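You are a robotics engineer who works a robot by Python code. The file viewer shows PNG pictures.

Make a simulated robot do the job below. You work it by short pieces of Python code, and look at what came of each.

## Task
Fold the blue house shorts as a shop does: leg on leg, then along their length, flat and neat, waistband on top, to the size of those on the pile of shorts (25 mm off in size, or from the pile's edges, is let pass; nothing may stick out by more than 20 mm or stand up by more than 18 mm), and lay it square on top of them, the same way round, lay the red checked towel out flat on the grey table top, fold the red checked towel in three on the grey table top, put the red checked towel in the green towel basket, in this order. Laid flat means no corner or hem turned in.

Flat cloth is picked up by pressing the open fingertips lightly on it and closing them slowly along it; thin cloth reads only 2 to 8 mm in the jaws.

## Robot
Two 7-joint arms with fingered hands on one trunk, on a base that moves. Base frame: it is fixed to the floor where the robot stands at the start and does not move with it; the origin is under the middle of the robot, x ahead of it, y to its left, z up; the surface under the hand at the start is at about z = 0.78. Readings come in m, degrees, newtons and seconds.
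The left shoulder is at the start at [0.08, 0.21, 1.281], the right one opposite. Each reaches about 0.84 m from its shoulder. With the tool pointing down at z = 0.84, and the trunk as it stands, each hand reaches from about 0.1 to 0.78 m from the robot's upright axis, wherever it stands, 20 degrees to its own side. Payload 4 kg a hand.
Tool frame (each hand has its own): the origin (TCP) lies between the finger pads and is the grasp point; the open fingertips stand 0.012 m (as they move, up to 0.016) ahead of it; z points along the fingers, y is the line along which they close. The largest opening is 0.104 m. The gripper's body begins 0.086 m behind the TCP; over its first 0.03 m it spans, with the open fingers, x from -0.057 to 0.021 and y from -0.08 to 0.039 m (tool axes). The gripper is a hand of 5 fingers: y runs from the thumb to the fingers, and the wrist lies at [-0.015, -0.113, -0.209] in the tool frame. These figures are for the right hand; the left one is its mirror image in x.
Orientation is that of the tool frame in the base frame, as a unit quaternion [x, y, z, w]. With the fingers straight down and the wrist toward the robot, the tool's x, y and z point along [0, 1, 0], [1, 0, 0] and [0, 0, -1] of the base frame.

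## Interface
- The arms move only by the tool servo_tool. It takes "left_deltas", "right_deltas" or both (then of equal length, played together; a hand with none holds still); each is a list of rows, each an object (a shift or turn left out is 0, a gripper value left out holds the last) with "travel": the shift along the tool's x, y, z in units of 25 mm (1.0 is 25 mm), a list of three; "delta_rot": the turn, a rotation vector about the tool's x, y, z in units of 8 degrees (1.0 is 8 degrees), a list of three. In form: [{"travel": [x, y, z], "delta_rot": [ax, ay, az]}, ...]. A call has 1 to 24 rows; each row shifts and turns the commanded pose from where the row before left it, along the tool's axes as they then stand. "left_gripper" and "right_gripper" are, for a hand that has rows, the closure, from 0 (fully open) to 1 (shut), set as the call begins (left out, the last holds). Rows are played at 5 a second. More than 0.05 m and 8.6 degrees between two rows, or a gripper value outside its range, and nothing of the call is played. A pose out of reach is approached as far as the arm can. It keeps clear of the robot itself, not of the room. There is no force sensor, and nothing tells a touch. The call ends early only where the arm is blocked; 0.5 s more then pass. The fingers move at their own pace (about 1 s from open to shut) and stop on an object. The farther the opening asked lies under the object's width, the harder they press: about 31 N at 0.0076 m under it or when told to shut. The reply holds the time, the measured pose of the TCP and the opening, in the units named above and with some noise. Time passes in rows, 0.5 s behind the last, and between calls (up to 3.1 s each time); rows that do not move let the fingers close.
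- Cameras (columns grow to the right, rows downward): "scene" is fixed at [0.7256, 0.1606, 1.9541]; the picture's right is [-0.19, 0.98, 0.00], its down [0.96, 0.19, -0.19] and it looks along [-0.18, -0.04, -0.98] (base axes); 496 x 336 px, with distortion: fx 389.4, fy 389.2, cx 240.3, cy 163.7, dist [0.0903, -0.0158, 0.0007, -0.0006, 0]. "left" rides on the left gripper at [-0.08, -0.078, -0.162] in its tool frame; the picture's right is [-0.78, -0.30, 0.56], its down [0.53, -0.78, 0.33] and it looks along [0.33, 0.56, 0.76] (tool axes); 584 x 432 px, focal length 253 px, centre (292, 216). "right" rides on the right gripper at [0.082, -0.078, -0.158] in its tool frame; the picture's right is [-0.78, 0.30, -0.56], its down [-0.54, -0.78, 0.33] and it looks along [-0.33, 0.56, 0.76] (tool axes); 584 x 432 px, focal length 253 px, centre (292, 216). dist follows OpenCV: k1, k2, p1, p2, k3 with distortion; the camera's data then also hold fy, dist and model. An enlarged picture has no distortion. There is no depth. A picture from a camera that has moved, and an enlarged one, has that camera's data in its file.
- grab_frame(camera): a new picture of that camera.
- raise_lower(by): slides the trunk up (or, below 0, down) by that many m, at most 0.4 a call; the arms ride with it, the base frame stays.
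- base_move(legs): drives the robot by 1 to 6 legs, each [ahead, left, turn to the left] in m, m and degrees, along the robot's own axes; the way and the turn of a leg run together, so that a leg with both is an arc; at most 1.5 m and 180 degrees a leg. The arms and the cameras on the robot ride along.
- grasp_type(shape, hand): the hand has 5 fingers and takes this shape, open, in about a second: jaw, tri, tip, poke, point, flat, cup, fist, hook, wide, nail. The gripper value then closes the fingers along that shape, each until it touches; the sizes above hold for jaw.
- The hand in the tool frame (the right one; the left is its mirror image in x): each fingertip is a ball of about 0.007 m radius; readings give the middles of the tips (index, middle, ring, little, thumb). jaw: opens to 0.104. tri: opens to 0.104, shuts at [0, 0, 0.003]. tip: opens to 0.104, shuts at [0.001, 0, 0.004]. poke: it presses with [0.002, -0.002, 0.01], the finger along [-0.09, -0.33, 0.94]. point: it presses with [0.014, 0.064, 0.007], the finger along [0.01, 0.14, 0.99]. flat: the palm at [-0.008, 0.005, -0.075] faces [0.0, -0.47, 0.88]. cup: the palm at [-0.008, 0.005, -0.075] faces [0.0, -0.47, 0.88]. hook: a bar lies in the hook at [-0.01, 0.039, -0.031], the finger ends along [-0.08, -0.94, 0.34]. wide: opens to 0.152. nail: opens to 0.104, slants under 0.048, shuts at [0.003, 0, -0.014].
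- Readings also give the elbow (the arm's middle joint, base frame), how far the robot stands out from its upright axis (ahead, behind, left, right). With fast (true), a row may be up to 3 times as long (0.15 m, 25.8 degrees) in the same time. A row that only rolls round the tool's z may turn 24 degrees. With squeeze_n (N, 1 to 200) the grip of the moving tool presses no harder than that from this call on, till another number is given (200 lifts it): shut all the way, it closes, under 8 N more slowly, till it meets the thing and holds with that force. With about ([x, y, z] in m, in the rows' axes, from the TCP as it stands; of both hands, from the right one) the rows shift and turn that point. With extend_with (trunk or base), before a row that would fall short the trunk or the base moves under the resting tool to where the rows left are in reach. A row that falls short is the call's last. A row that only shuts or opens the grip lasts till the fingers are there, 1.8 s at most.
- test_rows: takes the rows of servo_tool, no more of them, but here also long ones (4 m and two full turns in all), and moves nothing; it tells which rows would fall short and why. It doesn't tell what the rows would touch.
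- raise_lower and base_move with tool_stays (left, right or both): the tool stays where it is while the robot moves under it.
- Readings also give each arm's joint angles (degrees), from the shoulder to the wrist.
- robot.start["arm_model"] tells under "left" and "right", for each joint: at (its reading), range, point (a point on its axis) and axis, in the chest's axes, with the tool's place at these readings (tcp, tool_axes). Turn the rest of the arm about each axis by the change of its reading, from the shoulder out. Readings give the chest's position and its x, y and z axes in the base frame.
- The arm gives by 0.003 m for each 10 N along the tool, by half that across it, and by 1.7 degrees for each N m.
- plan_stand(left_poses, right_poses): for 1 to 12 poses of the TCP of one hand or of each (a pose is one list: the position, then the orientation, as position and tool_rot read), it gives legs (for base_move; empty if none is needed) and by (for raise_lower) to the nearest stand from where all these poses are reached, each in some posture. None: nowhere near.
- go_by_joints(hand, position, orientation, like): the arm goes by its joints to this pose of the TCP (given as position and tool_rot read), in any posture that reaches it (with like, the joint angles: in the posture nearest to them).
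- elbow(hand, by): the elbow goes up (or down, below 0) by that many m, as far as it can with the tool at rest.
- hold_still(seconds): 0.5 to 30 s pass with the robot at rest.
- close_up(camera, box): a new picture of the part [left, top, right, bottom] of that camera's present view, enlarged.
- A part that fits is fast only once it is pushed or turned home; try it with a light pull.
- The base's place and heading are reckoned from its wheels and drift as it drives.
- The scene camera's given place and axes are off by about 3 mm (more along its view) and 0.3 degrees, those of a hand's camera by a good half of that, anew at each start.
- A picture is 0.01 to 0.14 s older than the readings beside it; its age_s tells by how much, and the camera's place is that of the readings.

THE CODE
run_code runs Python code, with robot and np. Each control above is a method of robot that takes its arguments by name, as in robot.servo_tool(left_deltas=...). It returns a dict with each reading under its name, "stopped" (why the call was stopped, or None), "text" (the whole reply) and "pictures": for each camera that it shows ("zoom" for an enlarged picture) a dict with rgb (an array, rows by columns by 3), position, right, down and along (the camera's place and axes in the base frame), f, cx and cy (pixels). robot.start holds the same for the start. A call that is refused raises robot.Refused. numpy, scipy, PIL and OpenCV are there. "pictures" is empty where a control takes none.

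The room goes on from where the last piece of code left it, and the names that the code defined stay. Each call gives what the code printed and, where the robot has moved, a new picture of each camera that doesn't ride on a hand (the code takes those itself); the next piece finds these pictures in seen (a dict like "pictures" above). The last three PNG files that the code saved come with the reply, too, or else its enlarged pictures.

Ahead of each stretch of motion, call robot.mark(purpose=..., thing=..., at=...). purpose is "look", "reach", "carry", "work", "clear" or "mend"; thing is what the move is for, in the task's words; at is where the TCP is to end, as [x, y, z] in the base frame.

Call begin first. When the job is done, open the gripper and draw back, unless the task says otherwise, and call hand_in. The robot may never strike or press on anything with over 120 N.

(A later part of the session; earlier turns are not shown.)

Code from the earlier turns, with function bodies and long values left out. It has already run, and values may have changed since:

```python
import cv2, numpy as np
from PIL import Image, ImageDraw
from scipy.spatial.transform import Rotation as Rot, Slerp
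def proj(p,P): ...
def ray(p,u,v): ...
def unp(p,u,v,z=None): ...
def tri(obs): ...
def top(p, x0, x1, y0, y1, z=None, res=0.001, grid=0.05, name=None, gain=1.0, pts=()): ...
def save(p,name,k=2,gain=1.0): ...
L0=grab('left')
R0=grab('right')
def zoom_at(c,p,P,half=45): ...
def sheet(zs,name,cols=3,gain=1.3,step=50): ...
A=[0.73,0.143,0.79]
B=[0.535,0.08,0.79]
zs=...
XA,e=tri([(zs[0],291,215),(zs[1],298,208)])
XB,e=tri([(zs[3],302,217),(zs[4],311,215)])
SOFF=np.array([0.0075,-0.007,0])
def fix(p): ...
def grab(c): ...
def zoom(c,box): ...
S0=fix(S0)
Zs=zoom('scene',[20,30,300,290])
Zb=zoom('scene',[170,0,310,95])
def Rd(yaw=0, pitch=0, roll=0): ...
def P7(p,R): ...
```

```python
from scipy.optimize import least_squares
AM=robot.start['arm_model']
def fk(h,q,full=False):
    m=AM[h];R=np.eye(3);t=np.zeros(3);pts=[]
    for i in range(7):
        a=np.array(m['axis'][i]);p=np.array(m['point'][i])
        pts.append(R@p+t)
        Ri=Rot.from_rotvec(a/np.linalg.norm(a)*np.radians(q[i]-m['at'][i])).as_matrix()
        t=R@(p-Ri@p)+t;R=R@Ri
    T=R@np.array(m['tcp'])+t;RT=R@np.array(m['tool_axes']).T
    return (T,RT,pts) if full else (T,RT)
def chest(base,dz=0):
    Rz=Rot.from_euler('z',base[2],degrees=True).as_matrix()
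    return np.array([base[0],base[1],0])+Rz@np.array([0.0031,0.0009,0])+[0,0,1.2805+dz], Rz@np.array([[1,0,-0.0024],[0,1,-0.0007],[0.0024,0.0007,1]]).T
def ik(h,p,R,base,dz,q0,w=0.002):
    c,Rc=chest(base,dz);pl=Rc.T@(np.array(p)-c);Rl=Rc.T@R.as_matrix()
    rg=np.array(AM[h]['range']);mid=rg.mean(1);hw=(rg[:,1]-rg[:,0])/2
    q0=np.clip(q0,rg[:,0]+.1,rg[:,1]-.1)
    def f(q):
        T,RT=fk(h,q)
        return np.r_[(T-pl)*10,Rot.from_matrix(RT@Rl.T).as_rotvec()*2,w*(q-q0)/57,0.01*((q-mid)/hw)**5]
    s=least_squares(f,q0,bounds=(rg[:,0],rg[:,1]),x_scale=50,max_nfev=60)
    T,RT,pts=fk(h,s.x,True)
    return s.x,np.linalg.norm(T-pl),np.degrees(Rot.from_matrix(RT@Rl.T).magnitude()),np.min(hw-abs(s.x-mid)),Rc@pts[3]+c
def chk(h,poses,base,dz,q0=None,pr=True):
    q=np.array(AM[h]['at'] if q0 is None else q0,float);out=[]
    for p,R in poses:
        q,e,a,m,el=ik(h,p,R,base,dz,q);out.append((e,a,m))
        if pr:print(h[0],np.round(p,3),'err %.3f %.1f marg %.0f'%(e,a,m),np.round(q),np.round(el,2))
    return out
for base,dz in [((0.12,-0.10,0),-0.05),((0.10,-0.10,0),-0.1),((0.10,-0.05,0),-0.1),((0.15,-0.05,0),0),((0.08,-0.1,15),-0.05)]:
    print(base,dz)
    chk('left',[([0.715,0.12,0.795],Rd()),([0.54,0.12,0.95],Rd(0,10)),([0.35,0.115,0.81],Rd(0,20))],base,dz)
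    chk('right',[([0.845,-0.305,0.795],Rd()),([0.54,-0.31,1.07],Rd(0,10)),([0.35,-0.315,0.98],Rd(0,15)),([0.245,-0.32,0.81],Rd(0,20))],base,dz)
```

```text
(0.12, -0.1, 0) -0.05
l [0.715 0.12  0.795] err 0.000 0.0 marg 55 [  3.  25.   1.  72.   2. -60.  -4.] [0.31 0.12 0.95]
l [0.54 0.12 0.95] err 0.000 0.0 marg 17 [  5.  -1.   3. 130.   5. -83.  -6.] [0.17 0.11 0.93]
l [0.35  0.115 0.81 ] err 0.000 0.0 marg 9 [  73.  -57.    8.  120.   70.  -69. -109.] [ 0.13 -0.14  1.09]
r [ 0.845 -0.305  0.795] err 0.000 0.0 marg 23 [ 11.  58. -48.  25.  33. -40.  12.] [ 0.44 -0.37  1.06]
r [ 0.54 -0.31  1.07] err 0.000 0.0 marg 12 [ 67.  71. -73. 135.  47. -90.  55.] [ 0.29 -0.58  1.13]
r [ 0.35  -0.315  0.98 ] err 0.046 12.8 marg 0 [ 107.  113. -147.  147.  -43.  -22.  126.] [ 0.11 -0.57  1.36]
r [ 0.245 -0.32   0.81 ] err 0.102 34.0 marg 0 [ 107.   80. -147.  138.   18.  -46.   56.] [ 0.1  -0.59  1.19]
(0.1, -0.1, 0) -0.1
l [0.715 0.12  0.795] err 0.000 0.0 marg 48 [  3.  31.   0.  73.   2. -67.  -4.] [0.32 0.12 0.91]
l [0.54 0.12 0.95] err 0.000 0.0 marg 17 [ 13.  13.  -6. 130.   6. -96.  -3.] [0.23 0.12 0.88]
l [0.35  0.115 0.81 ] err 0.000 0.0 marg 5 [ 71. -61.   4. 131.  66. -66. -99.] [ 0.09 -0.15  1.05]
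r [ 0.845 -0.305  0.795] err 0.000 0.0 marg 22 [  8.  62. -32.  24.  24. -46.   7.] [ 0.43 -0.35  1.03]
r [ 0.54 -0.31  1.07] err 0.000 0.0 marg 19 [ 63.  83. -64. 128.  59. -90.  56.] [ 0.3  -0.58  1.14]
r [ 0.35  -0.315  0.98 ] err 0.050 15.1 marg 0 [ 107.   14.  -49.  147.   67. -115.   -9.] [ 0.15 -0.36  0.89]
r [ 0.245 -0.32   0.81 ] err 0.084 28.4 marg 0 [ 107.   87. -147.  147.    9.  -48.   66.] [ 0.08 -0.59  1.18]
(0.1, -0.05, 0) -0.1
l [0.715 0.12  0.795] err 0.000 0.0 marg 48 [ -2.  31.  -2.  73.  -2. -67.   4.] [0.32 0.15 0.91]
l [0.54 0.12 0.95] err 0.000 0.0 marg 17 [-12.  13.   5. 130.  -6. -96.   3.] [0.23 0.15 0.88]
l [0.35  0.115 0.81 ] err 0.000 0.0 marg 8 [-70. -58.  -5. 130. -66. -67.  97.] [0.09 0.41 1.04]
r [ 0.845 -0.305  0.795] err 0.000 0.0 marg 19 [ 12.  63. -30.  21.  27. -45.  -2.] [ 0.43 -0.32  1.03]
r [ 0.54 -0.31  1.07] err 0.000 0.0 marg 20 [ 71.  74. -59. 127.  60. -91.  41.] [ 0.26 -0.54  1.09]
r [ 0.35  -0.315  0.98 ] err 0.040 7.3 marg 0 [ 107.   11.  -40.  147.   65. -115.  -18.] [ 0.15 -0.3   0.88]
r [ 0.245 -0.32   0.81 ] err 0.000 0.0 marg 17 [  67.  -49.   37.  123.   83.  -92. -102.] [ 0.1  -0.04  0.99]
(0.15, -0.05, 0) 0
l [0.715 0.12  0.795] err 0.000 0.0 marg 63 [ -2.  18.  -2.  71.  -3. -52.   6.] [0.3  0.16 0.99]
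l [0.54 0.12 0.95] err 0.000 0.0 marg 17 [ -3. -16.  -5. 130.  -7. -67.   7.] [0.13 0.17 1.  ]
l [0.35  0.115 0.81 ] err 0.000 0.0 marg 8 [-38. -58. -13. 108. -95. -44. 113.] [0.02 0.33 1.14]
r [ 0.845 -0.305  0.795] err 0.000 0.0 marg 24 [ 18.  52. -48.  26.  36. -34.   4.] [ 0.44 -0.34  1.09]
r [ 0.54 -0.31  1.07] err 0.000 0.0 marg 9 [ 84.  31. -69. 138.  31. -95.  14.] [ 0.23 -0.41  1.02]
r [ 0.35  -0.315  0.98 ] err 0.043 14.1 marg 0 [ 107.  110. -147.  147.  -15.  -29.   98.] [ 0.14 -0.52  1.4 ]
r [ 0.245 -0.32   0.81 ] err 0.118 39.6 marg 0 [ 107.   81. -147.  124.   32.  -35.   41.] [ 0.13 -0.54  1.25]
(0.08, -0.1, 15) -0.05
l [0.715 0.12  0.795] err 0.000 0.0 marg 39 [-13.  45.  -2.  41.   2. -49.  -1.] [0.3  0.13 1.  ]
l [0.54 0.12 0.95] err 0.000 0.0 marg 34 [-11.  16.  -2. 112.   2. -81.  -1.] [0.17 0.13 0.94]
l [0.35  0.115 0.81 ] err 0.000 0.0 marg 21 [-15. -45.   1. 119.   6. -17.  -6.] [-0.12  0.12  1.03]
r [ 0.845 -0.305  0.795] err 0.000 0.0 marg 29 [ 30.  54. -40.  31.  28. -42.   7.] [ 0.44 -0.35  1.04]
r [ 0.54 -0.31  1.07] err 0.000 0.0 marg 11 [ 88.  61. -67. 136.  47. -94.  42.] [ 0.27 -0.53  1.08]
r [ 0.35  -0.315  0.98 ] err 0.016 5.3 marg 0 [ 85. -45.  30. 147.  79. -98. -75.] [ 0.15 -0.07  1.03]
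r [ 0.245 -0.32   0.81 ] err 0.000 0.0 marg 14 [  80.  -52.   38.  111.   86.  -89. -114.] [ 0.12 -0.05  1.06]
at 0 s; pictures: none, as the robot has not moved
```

```python
Zw=zoom('scene',[0,240,145,336]);sheet([Zw],'a.png',cols=1,gain=1.2)
Image.open('a.png').resize((992,662)).save('a.png')
def onx(p,u,v,x):
    d=ray(p,u,v);return p['position']+d*(x-p['position'][0])/d[0]
for x in (0.86,0.88,0.9,0.92):
    print(x,'frame corner R',onx(R0,1137/2,322/2,x),onx(R0,1120/2,292/2,x),'edge',onx(R0,915/2,0,x),'L',onx(L0,0,310/2,x),onx(L0,195/2,0,x))
print(unp(R0,345/2,172/2),unp(R0,620/2,368/2))
```

```text
0.86 frame corner R [ 0.86   -0.2377  1.1652] [ 0.86   -0.2075  1.1664] edge [0.86   0.0198 1.1637] L [0.86   0.8505 1.1631] [0.86   0.44   1.1644]
0.88 frame corner R [ 0.88   -0.258   1.1637] [ 0.88   -0.2261  1.1649] edge [0.88   0.0144 1.1621] L [0.88   0.8708 1.1623] [0.88   0.4465 1.1637]
0.9 frame corner R [ 0.9    -0.2784  1.1621] [ 0.9    -0.2447  1.1634] edge [0.9    0.0089 1.1605] L [0.9    0.891  1.1615] [0.9    0.4531 1.163 ]
0.92 frame corner R [ 0.92   -0.2987  1.1605] [ 0.92   -0.2633  1.1619] edge [0.92   0.0035 1.1588] L [0.92   0.9113 1.1608] [0.92   0.4596 1.1622]
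[0.9058 0.2616 0.78  ] [ 0.9219 -0.0811  0.78  ]
at 0 s; pictures: a.png
```

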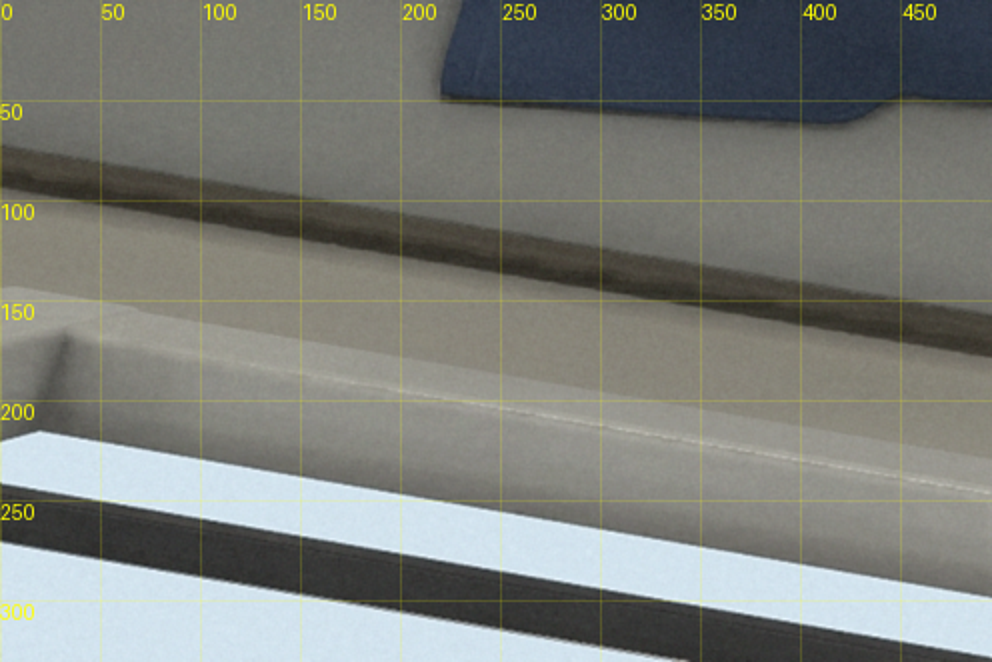

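```python
from scipy.interpolate import PchipInterpolator, CubicSpline
ST=dict(robot.start); CMD={}
def meas(h): return np.array(ST[h+'_position'],float),Rot.from_quat(ST[h+'_tool_rot'])
def sync(hs=('left','right')):
    for h in hs: CMD[h]=meas(h)
sync()
def ypr(R):
    M=(R*Rd().inv()).as_euler('ZYX',degrees=True);return np.round([M[0],-M[1],M[2]],1)
def show(r=None):
    r=r or ST
    if r.get('stopped'):print('STOPPED',r['stopped'])
    for h in('left','right'):
        p,R=meas(h)
        print(h[0],p,ypr(R),'open',r[h+'_opening'],'dcmd',np.round((p-CMD[h][0])*1000,1),'q',np.round(r[h+'_joint angles']).astype(int))
    print('t',r['clock'],'base',r['robot x, y, heading'],'chest z',r['chest position'][2])
def upd(r):
    ST.update({k:v for k,v in r.items() if k!='pictures'});return r
def tips(h):
    p,R=meas(h);return p+R.apply(ST[h+'_fingertips'])
def ease(n,a=0.3,b=0.3):
    t=(np.arange(n*20)+.5)/(n*20)
    v=np.minimum(1,np.minimum(t/a if a else 1,(1-t)/b if b else 1));v=np.maximum(v*np.ones_like(t),0.12)
    s=np.cumsum(v);s/=s[-1];return s[19::20]
def path(h,keys,n,a=0.3,b=0.3,knots=None,start=None):
    ks=[start or CMD[h]]+[(np.array(p,float),R) for p,R in keys]
    P=np.array([k[0] for k in ks]);Rs=Rot.concatenate([k[1] for k in ks])
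    if knots is None:
        d=[max(np.linalg.norm(P[i+1]-P[i]),(Rs[i].inv()*Rs[i+1]).magnitude()*0.3,1e-5) for i in range(len(ks)-1)]
        u=np.r_[0,np.cumsum(d)];u/=u[-1]
    else:u=np.array(knots,float)
    s=np.clip(ease(n,a,b),0,1)
    pp=PchipInterpolator(u,P)(s);rr=Slerp(u,Rs)(s)
    return [(pp[i],rr[i]) for i in range(n)]
def rows(h,poses):
    p,R=CMD[h];out=[]
    for q,S in poses:
        out.append({'travel':[float(x) for x in R.inv().apply(np.array(q)-p)/0.025],'delta_rot':[float(x) for x in np.degrees((R.inv()*S).as_rotvec())/8]})
        p,R=np.array(q,float),S
    return out
def mx(rs): return round(max(np.linalg.norm(r['travel']) for r in rs)*0.025,3),round(max(np.linalg.norm(r['delta_rot']) for r in rs)*8,1)
def test(L=None,R=None):
    kw={}
    if L:kw['left_deltas']=rows('left',L);print('L max',mx(kw['left_deltas']))
    if R:kw['right_deltas']=rows('right',R);print('R max',mx(kw['right_deltas']))
    t=robot.test_rows(**kw)['text'];print(t);return t
def play(L=None,R=None,lg=None,rg=None,quiet=False,**kw):
    if L:kw['left_deltas']=rows('left',L)
    if R:kw['right_deltas']=rows('right',R)
    if lg is not None:kw['left_gripper']=float(lg)
    if rg is not None:kw['right_gripper']=float(rg)
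    r=upd(robot.servo_tool(**kw))
    if L:CMD['left']=(np.array(L[-1][0],float),L[-1][1])
    if R:CMD['right']=(np.array(R[-1][0],float),R[-1][1])
    if r['stopped']:
        print(r['text']);sync();raise RuntimeError('stopped: '+str(r['stopped']))
    if not quiet:show(r)
    return r
def drive(legs,**kw):
    r=upd(robot.base_move(legs=legs,**kw));sync();show(r);return r
def clo(g): return float(np.clip(1-g/0.104,0,1))
def mark(p,t,at): robot.mark(purpose=p,thing=t,at=[float(a) for a in at])
SH='blue house shorts'
mark('reach',SH,[0.845,-0.305,0.83])
r=drive([[0.17,-0.09,0]]);print(r['text'])
L=path('left',[([0.66,0.15,0.92],Rd(1)),([0.713,0.118,0.835],Rd(1))],12)
R=path('right',[([0.82,-0.25,0.93],Rd(1)),([0.843,-0.303,0.835],Rd(1))],12)
test(L,R)
```

```text
l [0.5091 0.2326 1.0241] [-0.  -0.1 -0.1] open 0.1037 dcmd [0. 0. 0.] q [  28   10   15  134   24 -113  -28]
r [ 0.7607 -0.0587  1.0336] [-0.  -0.1 -0.1] open 0.1035 dcmd [0. 0. 0.] q [ -1  61 -54  74  19 -89  52]
t 2.2 base [0.1697, -0.0913, 0.1] chest z 1.2805
clock: 2.2
left_position: [0.5091, 0.2326, 1.0241]
left_tool_rot: [0.707, 0.707, -0.001, 0.0]
left_opening: 0.1037
left_shape: jaw
left_fingertips: [[-0.0063, 0.0579, 0.0027], [0.011, 0.0583, 0.004], [0.0279, 0.0608, -0.0002], [0.0432, 0.0565, -0.0189], [0.0003, -0.0583, 0.0022]]
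left_joint angles: [28.1, 9.8, 14.6, 133.9, 23.9, -113.0, -27.7]
left_elbow: [0.28, 0.129, 0.982]
right_position: [0.7607, -0.0587, 1.0336]
right_tool_rot: [0.707, 0.707, -0.001, 0.0]
right_opening: 0.1035
right_shape: jaw
right_fingertips: [[0.006, 0.0579, 0.0022], [-0.0115, 0.059, 0.003], [-0.0277, 0.0586, 0.0004], [-0.0428, 0.057, -0.0189], [-0.0001, -0.0588, 0.0021]]
right_joint angles: [-0.8, 61.2, -54.2, 73.5, 19.2, -88.7, 51.7]
right_elbow: [0.507, -0.314, 1.126]
trunk travel left (down, up): [-0.656, 0.184]
robot x, y, heading: [0.1697, -0.0913, 0.1]
stands out: [0.67, 0.27, 0.39, 0.29]
chest position: [0.173, -0.0909, 1.2805]
chest axes: [[1.0, 0.0, -0.0027], [0.0, 1.0, -0.0005], [0.0027, 0.0005, 1.0]]
L max (np.float64(0.037), np.float64(0.2))
R max (np.float64(0.041), np.float64(0.2))
every row is in reach
left fingertips at the last pose, as now bent (base frame): [[0.77, 0.112, 0.833], [0.771, 0.129, 0.832], [0.771, 0.146, 0.836], [0.768, 0.161, 0.855], [0.653, 0.116, 0.834]]
right fingertips at the last pose, as now bent (base frame): [[0.9, -0.296, 0.832], [0.901, -0.313, 0.831], [0.902, -0.33, 0.835], [0.9, -0.345, 0.854], [0.783, -0.304, 0.833]]
at 2 s; pictures: scene
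```

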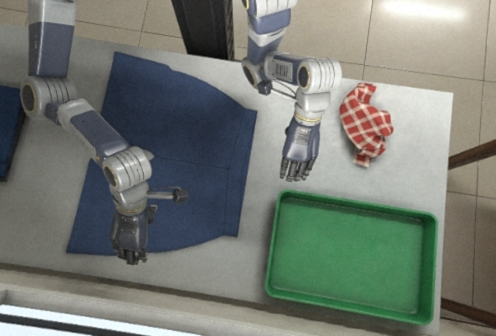

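```python
Zs=zoom('scene',[20,30,300,290]);Z_init=Zs
top(Zs,0.15,0.95,-0.45,0.25,z=0.786,res=0.0008,name='a.png',gain=1.4)
L1=grab('left');R1=grab('right')
a=top(L1,0.45,0.95,-0.45,0.25,z=0.786,res=0.001,name='b1.png',gain=1.3)
b=top(R1,0.45,0.95,-0.45,0.25,z=0.786,res=0.001,name='b2.png',gain=1.3)
def cat(names,out,horiz=True):
    ims=[Image.open(n) for n in names]
    if horiz:
        I=Image.new('RGB',(sum(i.width for i in ims),max(i.height for i in ims)));x=0
        for i in ims:I.paste(i,(x,0));x+=i.width
    else:
        I=Image.new('RGB',(max(i.width for i in ims),sum(i.height for i in ims)));x=0
        for i in ims:I.paste(i,(0,x));x+=i.height
    import os
    for n in names: os.remove(n)
    I.save(out)
cat(['b1.png','b2.png'],'b.png')
```

```text
at 2 s; pictures: a.png, b.png
```

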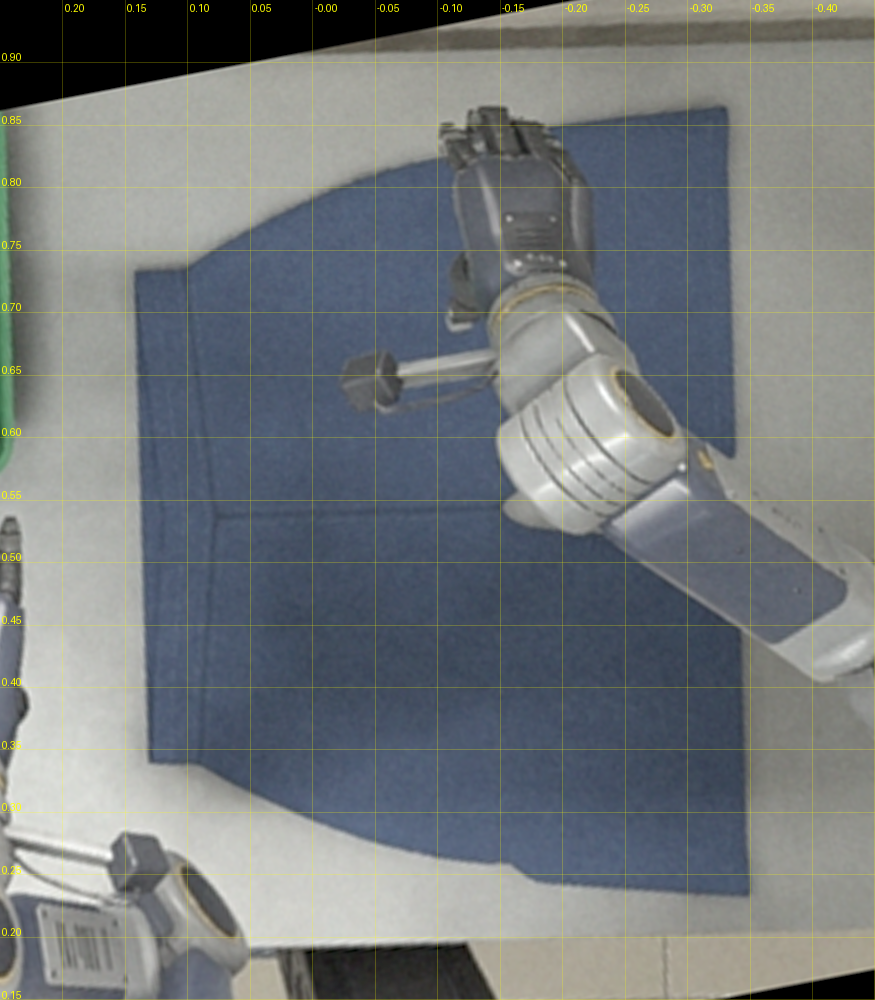

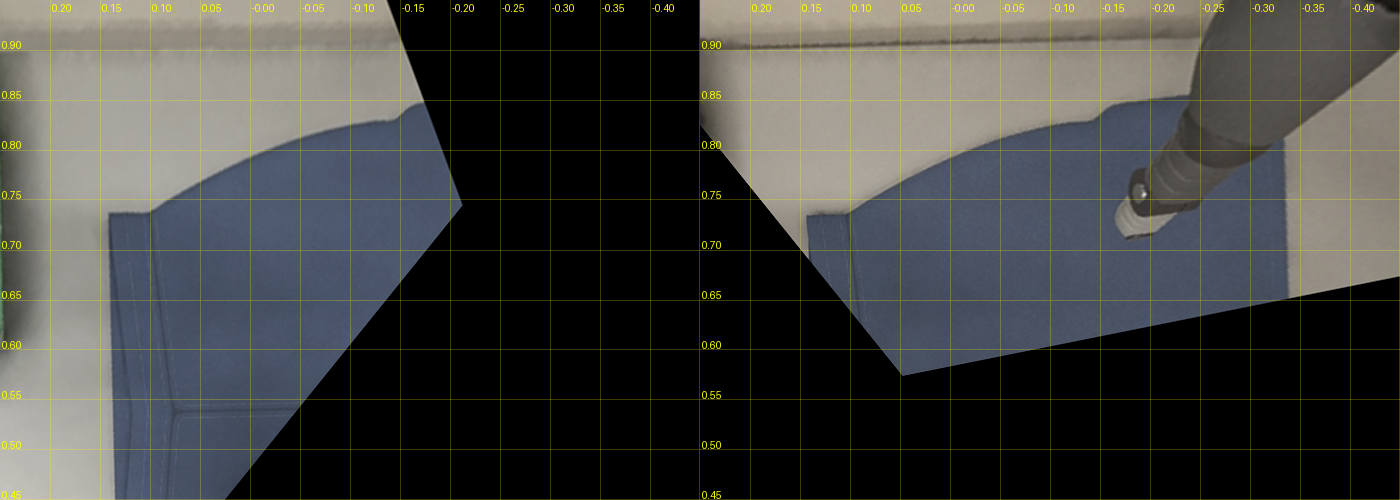

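```python
YW=1.5
gl=np.array([0.709,0.112]);gr=np.array([0.836,-0.298])
L=path('left',[([0.665,0.14,0.91],Rd(YW)),([*gl,0.822],Rd(YW))],12)
R=path('right',[([0.818,-0.25,0.92],Rd(YW)),([*gr,0.822],Rd(YW))],12)
play(L,R,lg=clo(0.042),rg=clo(0.042))
for h in('left','right'):print(ST[h+'_fingertips']);print(tips(h))
L2=grab('left');R2=grab('right')
def hands(name='h.png',gain=1.3,k=1.5):
    a=grab('left');b=grab('right');save({'rgb':np.hstack([a['rgb'],b['rgb']])},name,k,gain);return a,b
def tipzoom(name='t.png',half=90,gain=1.4,hs=('left','right')):
    zs=[]
    for h in hs:
        p=grab(h);zs.append(zoom_at(h,p,meas(h)[0]+meas(h)[1].apply([0,0,0.012]),half))
    save({'rgb':np.hstack([z['rgb'] for z in zs])},name,1.4,gain);return zs
hands();tipzoom();
```

```text
l [0.7075 0.1117 0.8224] [ 1.1 -0.2  0. ] open 0.0413 dcmd [-1.5 -0.3  0.4] q [  4  12  -4  83   0 -58   1]
r [ 0.8344 -0.2981  0.8222] [1.7 0.  0.2] open 0.041 dcmd [-1.6 -0.1  0.2] q [ 24  46 -55  48  26 -45  18]
t 5.7 base [0.1697, -0.0912, 0.1] chest z 1.281
[[-0.0056, 0.0277, 0.0045], [0.0112, 0.0284, 0.0036], [0.0272, 0.0287, -0.0002], [0.0423, 0.0307, -0.0119], [0.0, -0.029, 0.003]]
[[0.7353 0.1066 0.8178]
 [0.7357 0.1235 0.8187]
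 [0.7357 0.1395 0.8225]
 [0.7374 0.1546 0.8342]
 [0.6785 0.1111 0.8195]]
[[0.006, 0.0281, 0.0039], [-0.0108, 0.0285, 0.0037], [-0.0266, 0.0279, 0.0003], [-0.0433, 0.0306, -0.0124], [-0.0002, -0.0287, 0.0033]]
[[ 0.8623 -0.2913  0.8183]
 [ 0.8632 -0.308   0.8185]
 [ 0.8631 -0.3239  0.8218]
 [ 0.8663 -0.3405  0.8345]
 [ 0.8057 -0.2991  0.8189]]
at 6 s; pictures: scene, h.png, t.png
```

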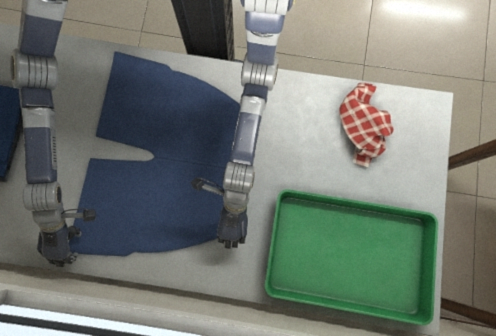

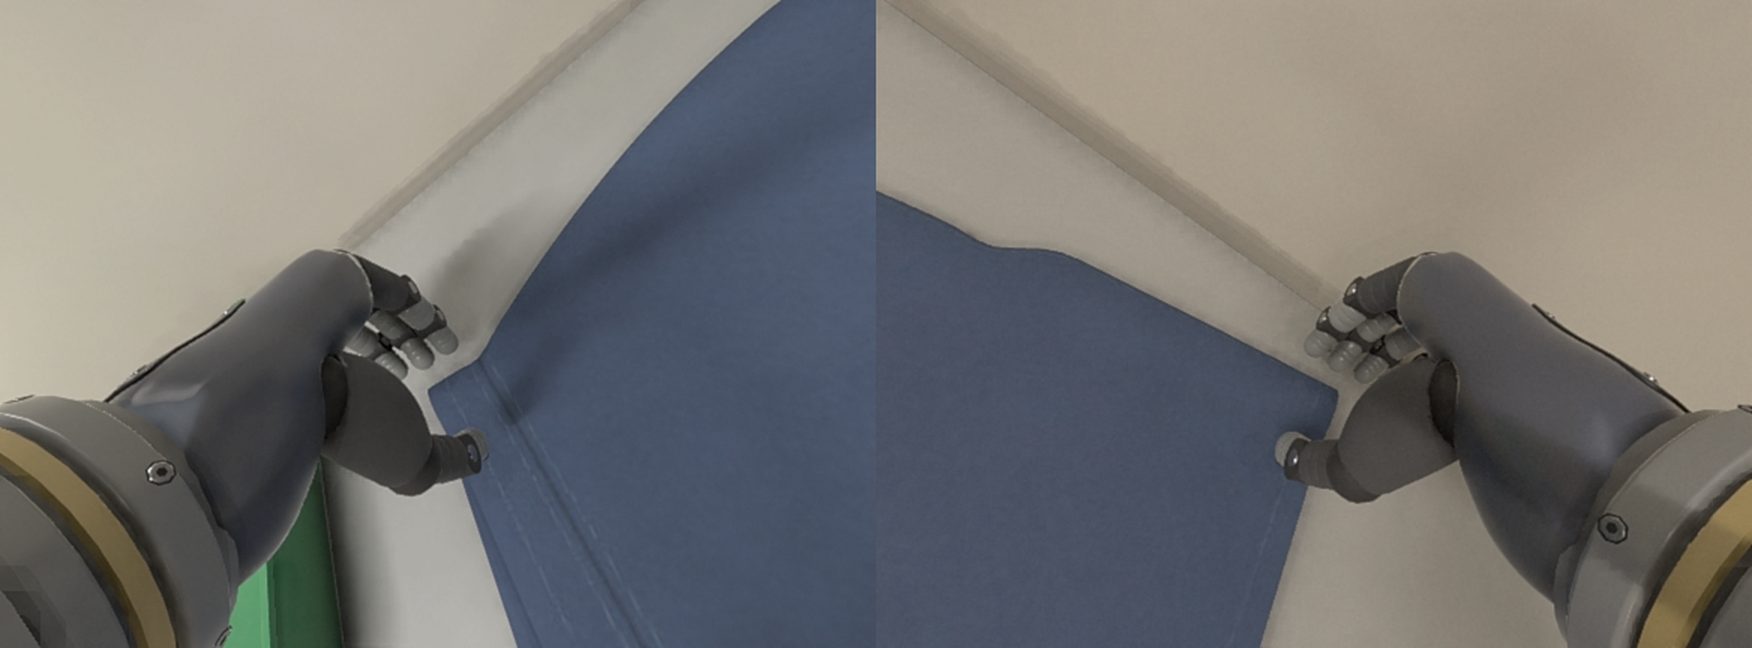

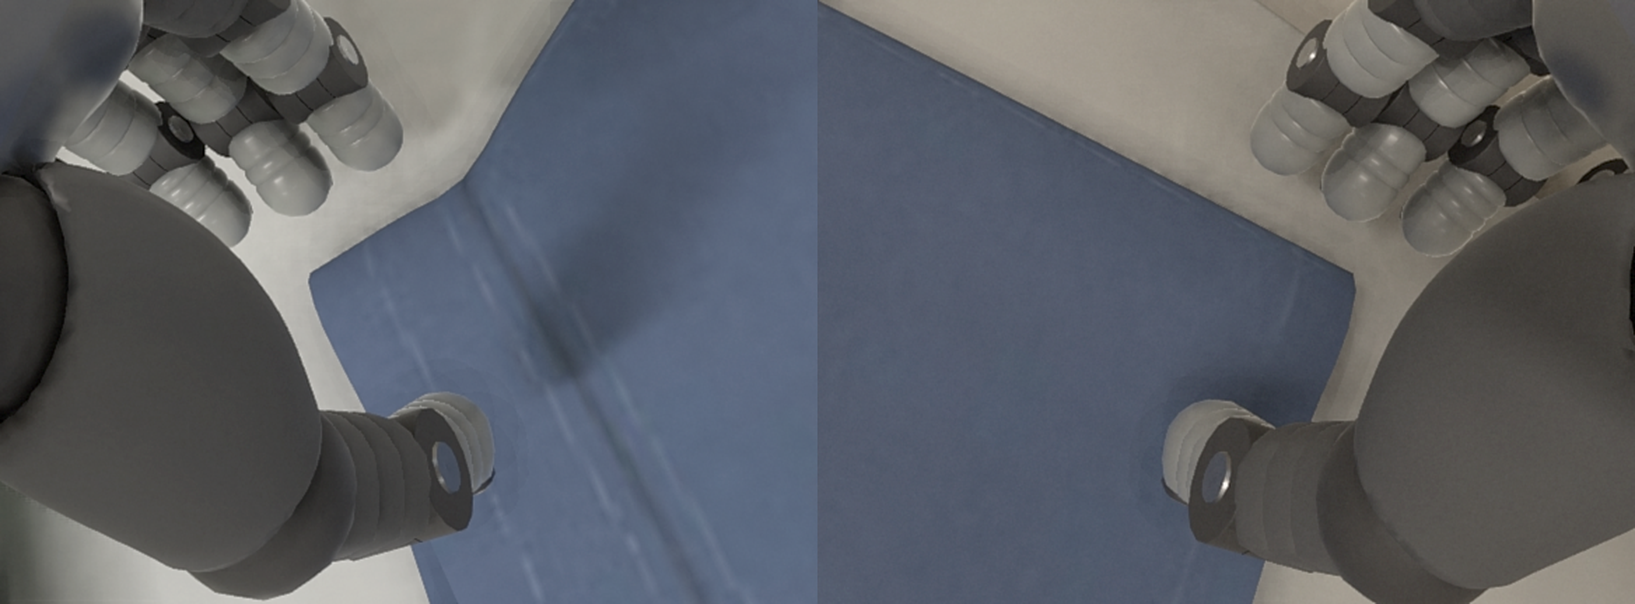

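```python
zt=tipzoom()
cl=(310/1.4,273/1.4);cr=(1353/1.4-584,273/1.4)
print(tri([(zt[0],*cl),(zs[0],291,215),(zs[1],298,208)]))
for z in(0.784,0.788,0.792):print(z,unp(zt[0],*cl,z),unp(zt[1],*cr,z))
gl=np.array([0.706,0.114]);gr=np.array([0.834,-0.301])
mark('reach',SH,[*gr,0.793])
L=path('left',[([*gl,0.793],Rd(YW))],5,0.1,0.6)
R=path('right',[([*gr,0.793],Rd(YW))],5,0.1,0.6)
play(L,R)
for h in('left','right'):print(ST[h+'_fingertips'])
tipzoom();
```

```text
(array([0.735 , 0.1428, 0.788 ]), [0.0006928884001487906, 0.0006418411511463748, 0.0011257919021245295])
0.784 [0.7372 0.1443 0.784 ] [ 0.8682 -0.335   0.784 ]
0.788 [0.7351 0.142  0.788 ] [ 0.8659 -0.3326  0.788 ]
0.792 [0.733  0.1397 0.792 ] [ 0.8636 -0.3303  0.792 ]
l [0.7054 0.1136 0.7946] [ 1.1 -0.   0. ] open 0.0413 dcmd [-0.6 -0.4  1.6] q [  4  11  -4  79   0 -53   1]
r [ 0.8333 -0.3009  0.7943] [1.7 0.  0.2] open 0.0413 dcmd [-0.7  0.1  1.3] q [ 22  45 -55  43  26 -40  16]
t 6.9 base [0.1697, -0.0912, 0.1] chest z 1.281
[[-0.0056, 0.0277, 0.0045], [0.0112, 0.0284, 0.0036], [0.0272, 0.0287, -0.0002], [0.0423, 0.0307, -0.0119], [0.0, -0.029, 0.003]]
[[0.006, 0.0281, 0.0039], [-0.0108, 0.0285, 0.0037], [-0.0266, 0.0279, 0.0003], [-0.0433, 0.0306, -0.0124], [-0.0002, -0.0287, 0.0033]]
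at 7 s; pictures: scene, t.png
```

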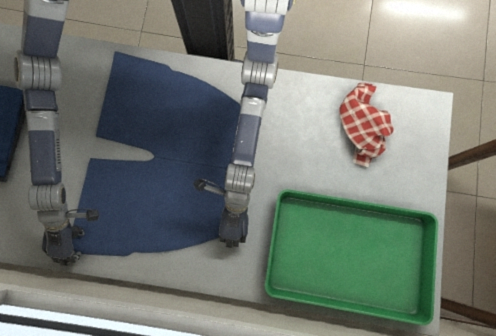

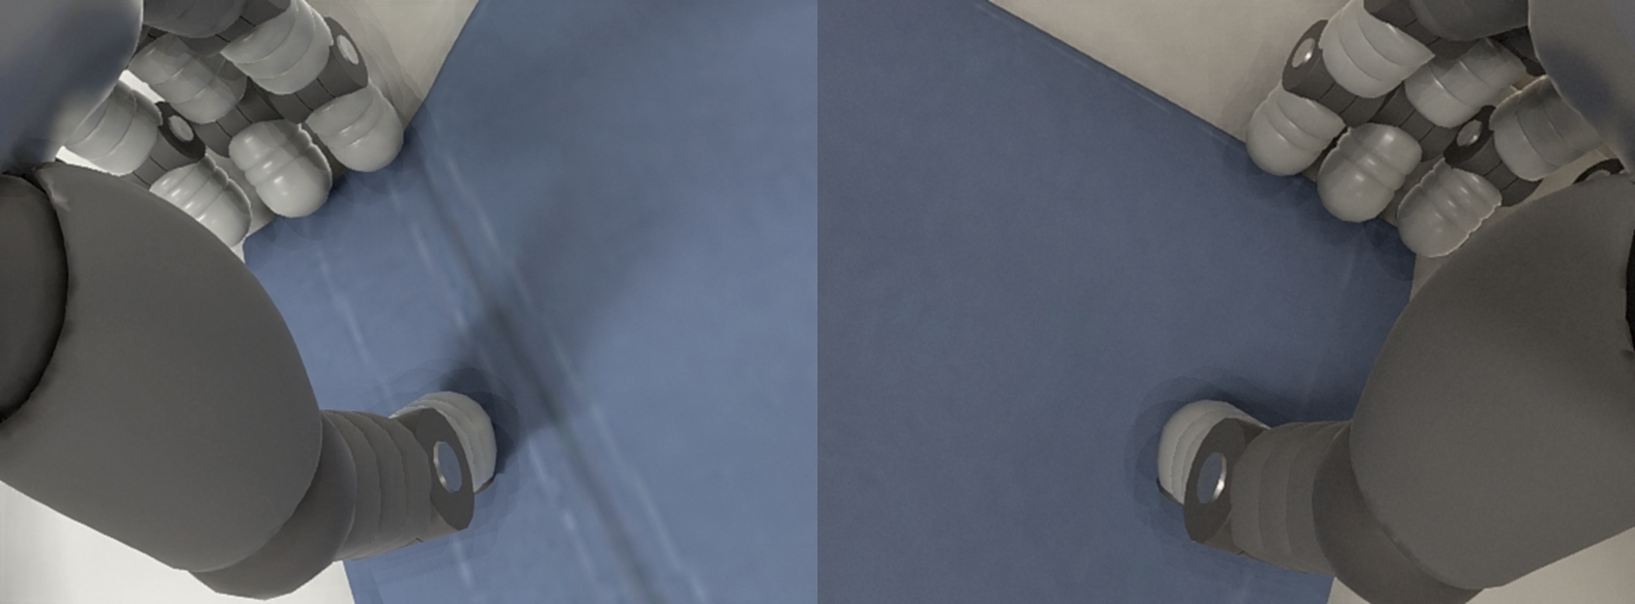

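```python
L=path('left',[([*gl,0.7905],Rd(YW))],1)
R=path('right',[([*gr,0.7905],Rd(YW))],1)
play(L,R)
for h in('left','right'):print(ST[h+'_fingertips'])
tipzoom();
```

```text
l [0.7053 0.1135 0.7939] [ 1.3 -0.   0. ] open 0.0415 dcmd [-0.7 -0.5  3.4] q [  4  12  -4  79   0 -53   1]
r [ 0.8333 -0.3011  0.7935] [1.7 0.1 0.1] open 0.0415 dcmd [-0.7 -0.1  3. ] q [ 22  45 -55  42  27 -40  16]
t 7.3 base [0.1697, -0.0912, 0.1] chest z 1.2812
[[-0.0056, 0.0277, 0.0045], [0.0112, 0.0284, 0.0036], [0.0272, 0.0287, -0.0002], [0.0423, 0.0307, -0.0119], [0.0, -0.029, 0.003]]
[[0.006, 0.0281, 0.0039], [-0.0108, 0.0285, 0.0037], [-0.0266, 0.0279, 0.0003], [-0.0433, 0.0306, -0.0124], [-0.0002, -0.0287, 0.0033]]
at 7 s; pictures: scene, t.png
```

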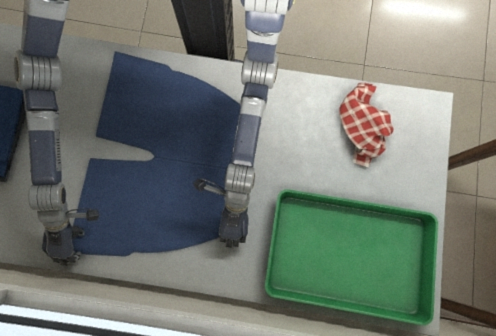

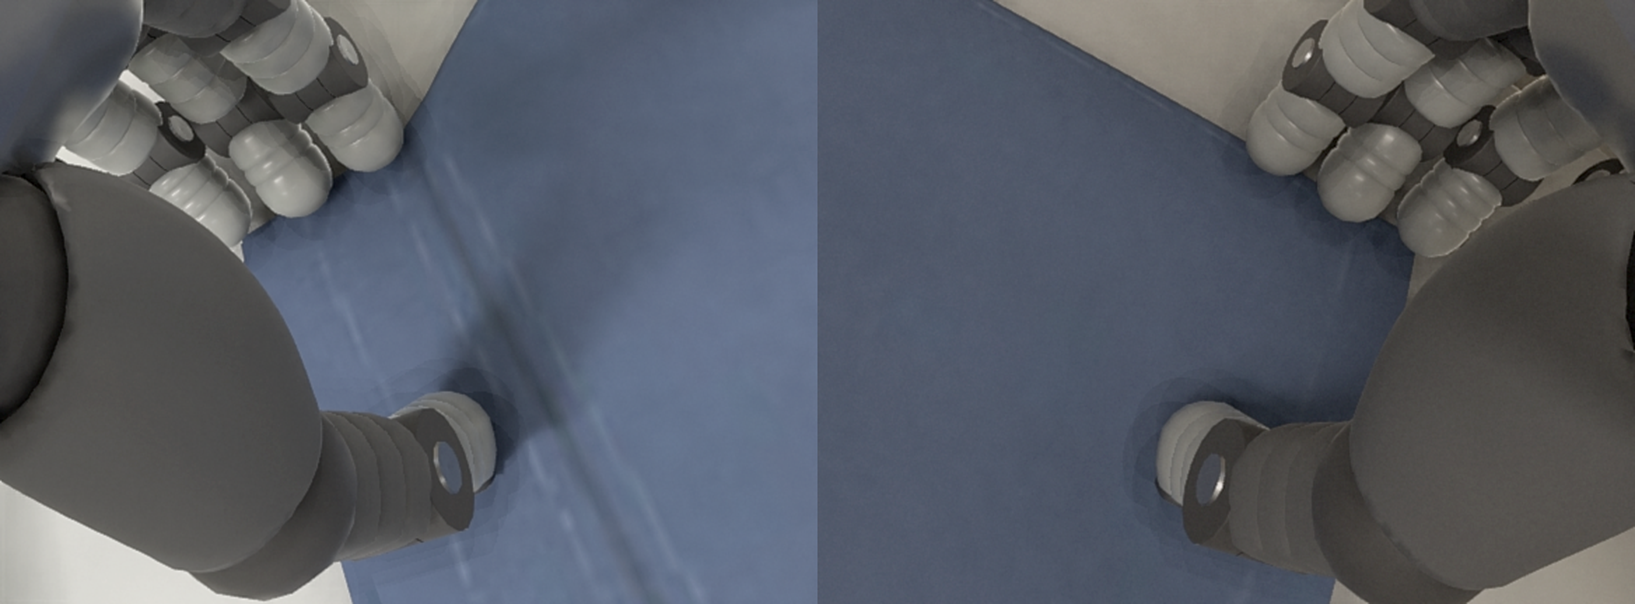

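```python
d=Rd(YW).apply([0,-0.016,0])
L=path('left',[(np.r_[gl,0.7915]+d,Rd(YW))],4,0,0.3);L+=[L[-1]]*2
R=path('right',[(np.r_[gr,0.7915]+d,Rd(YW))],4,0,0.3);R+=[R[-1]]*2
play(L,R,lg=1,rg=1,squeeze_n=6)
for h in('left','right'):print(ST[h+'_fingertips'])
tipzoom();
```

```text
l [0.6899 0.1127 0.7949] [ 1.1  0.1 -0.1] open 0.0 dcmd [-0.1 -0.9  3.4] q [  4   9  -4  82   0 -53   0]
r [ 0.817  -0.3011  0.7941] [1.7 0.2 0.1] open 0.0047 dcmd [-1.   0.3  2.6] q [ 26  42 -55  48  24 -42  17]
t 9.0 base [0.1697, -0.0912, 0.1] chest z 1.281
[[-0.0062, 0.0048, 0.0048], [0.011, 0.0075, 0.0047], [0.0277, 0.0042, 0.0007], [0.0427, 0.0065, -0.0111], [-0.001, -0.0137, 0.0042]]
[[0.0066, 0.009, 0.0049], [-0.0114, 0.0049, 0.0045], [-0.0288, 0.003, 0.0014], [-0.0431, 0.0061, -0.0127], [0.0014, -0.0159, 0.0037]]
at 9 s; pictures: scene, t.png
```

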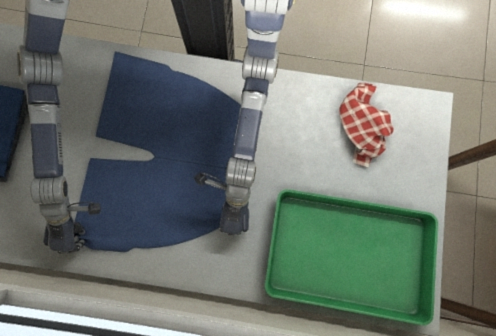

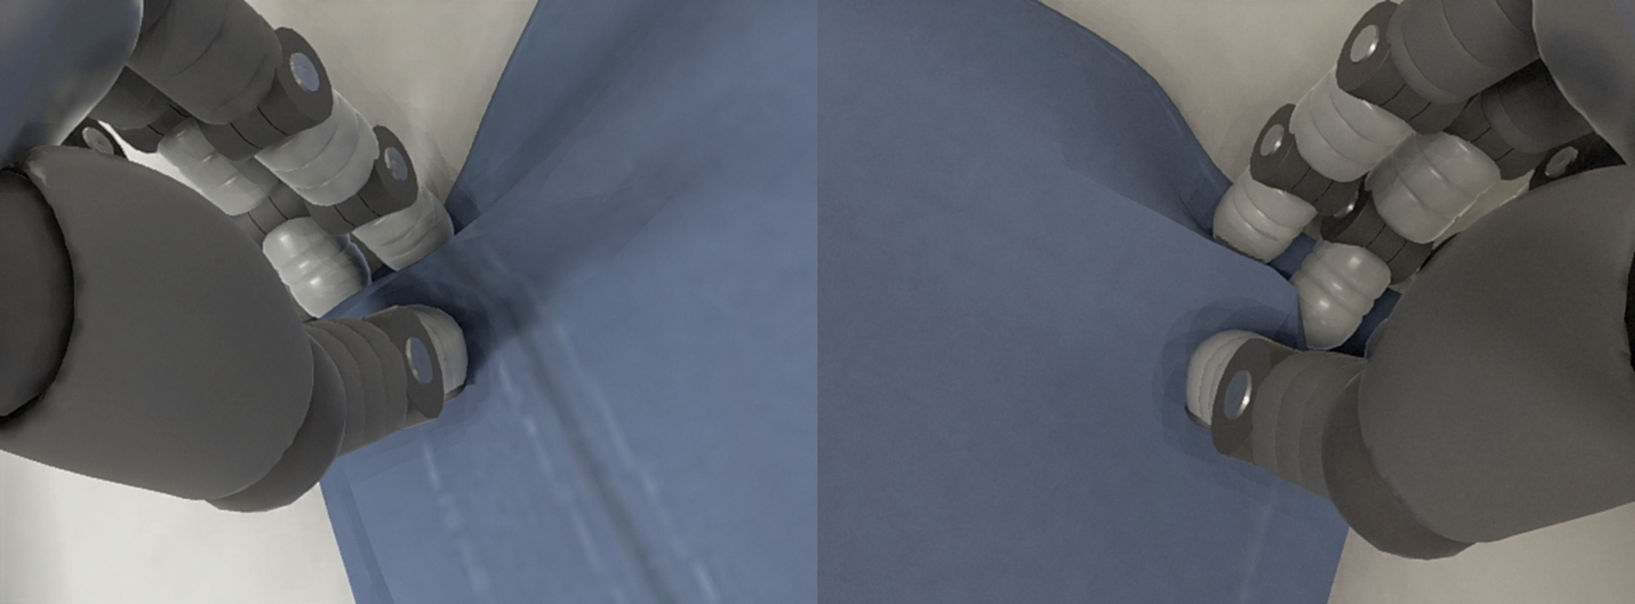

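```python
mark('work',SH,[0.673,-0.305,1.0])
L=path('left',[([0.682,0.113,0.83],Rd(YW)),([0.65,0.111,0.88],Rd(YW))],12,0.4,0.3)
R=path('right',[([0.795,-0.302,0.865],Rd(YW)),([0.673,-0.304,1.0],Rd(YW))],12,0.4,0.3)
play(L,R,lg=1,rg=1,squeeze_n=18)
hands();tipzoom();
Zs=zoom('scene',[20,30,300,290]);save(Zs,'a.png',2,1.4)
```

```text
l [0.6491 0.1107 0.8802] [ 1.1 -0.2  0. ] open 0.0 dcmd [-0.9 -0.3  0.2] q [  4   5  -4 103   0 -71   0]
r [ 0.6716 -0.3044  1.0006] [1.7 0.1 0.1] open 0.0 dcmd [-1.4 -0.4  0.6] q [ 50  36 -59 109  22 -89  20]
t 12.1 base [0.1697, -0.0912, 0.1] chest z 1.2803
at 13 s; pictures: scene, h.png, t.png, a.png
```

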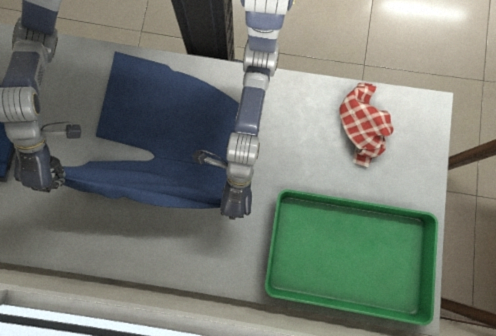

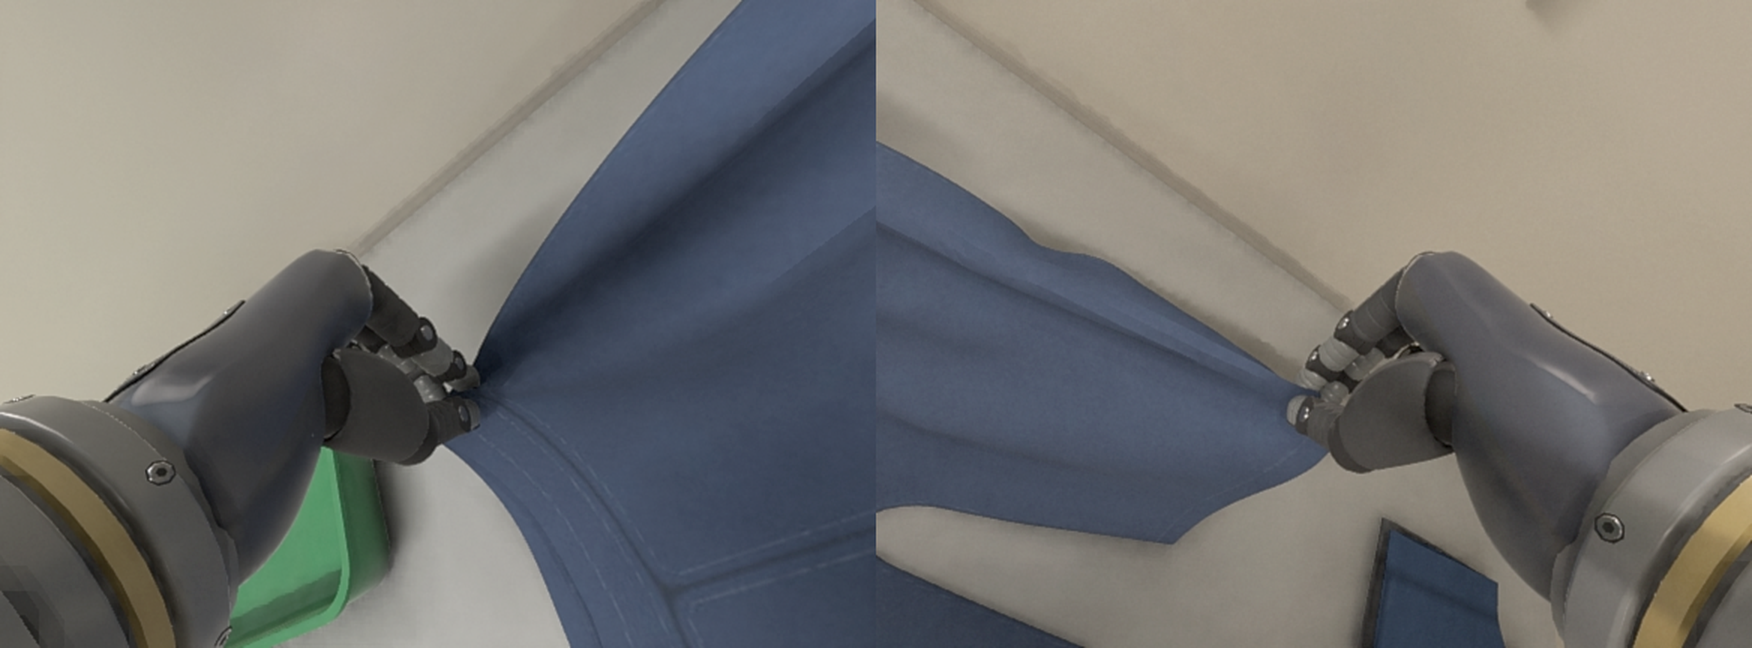

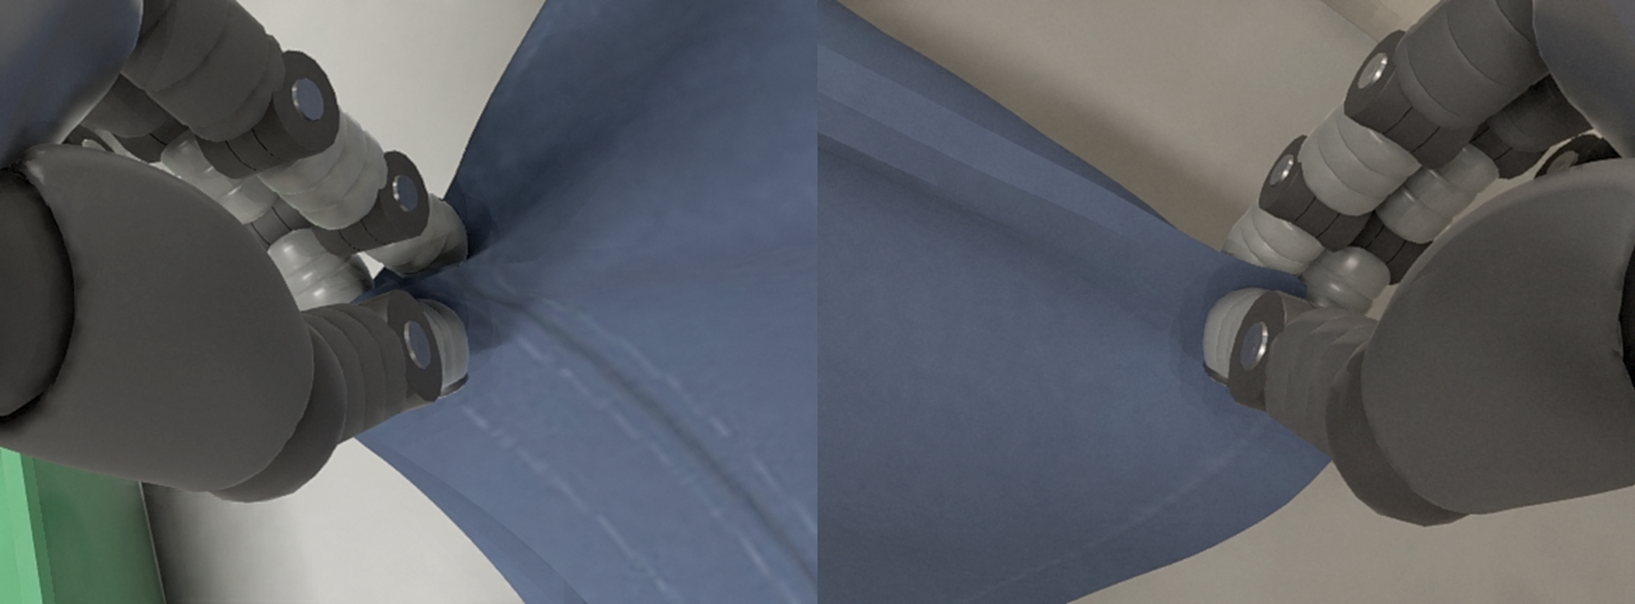

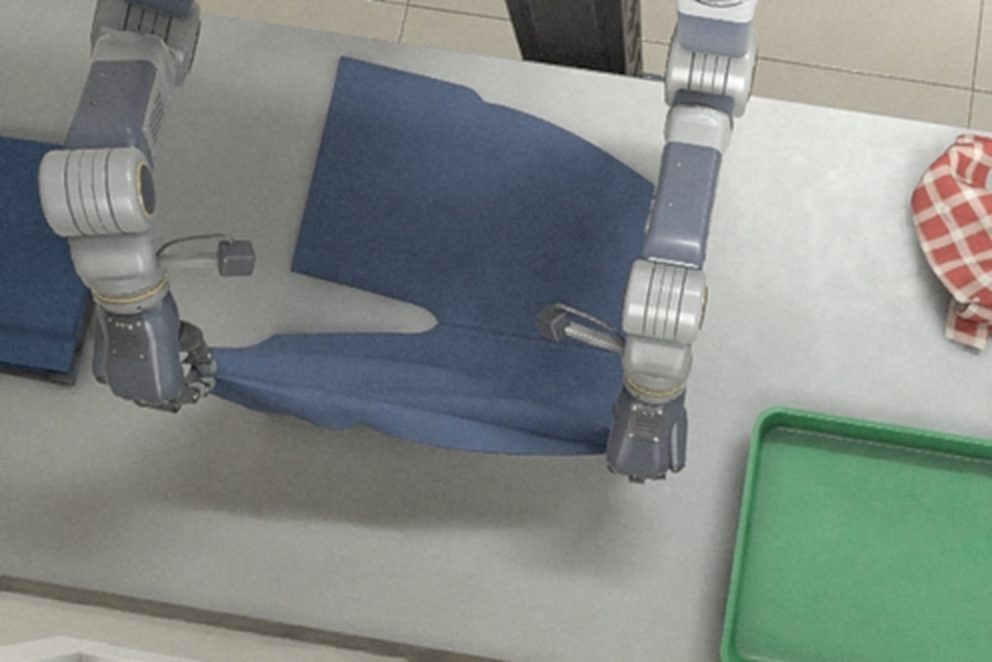

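```python
PZ1=zoom('right',[310,325,455,432]);sheet([PZ1],'p1.png',cols=1,gain=1.6)
mark('work',SH,[0.452,-0.31,1.0])
drive([[-0.22,-0.006,0]])
hands()
PZ2=zoom('right',[270,250,500,420]);sheet([PZ2],'p2.png',cols=1,gain=1.6)
cat(['p1.png','p2.png'],'p.png')
Zs=zoom('scene',[20,30,300,290]);save(Zs,'a.png',2,1.4)
```

```text
l [0.4274 0.1046 0.8801] [ 1.3 -0.2  0. ] open 0.0 dcmd [0. 0. 0.] q [  4   5  -4 103   0 -71   1]
r [ 0.4501 -0.31    0.9999] [1.7 0.  0.2] open 0.0 dcmd [0. 0. 0.] q [ 50  36 -59 109  22 -89  20]
t 15.1 base [-0.0529, -0.0927, 0.1] chest z 1.2803
at 16 s; pictures: scene, h.png, p.png, a.png
```

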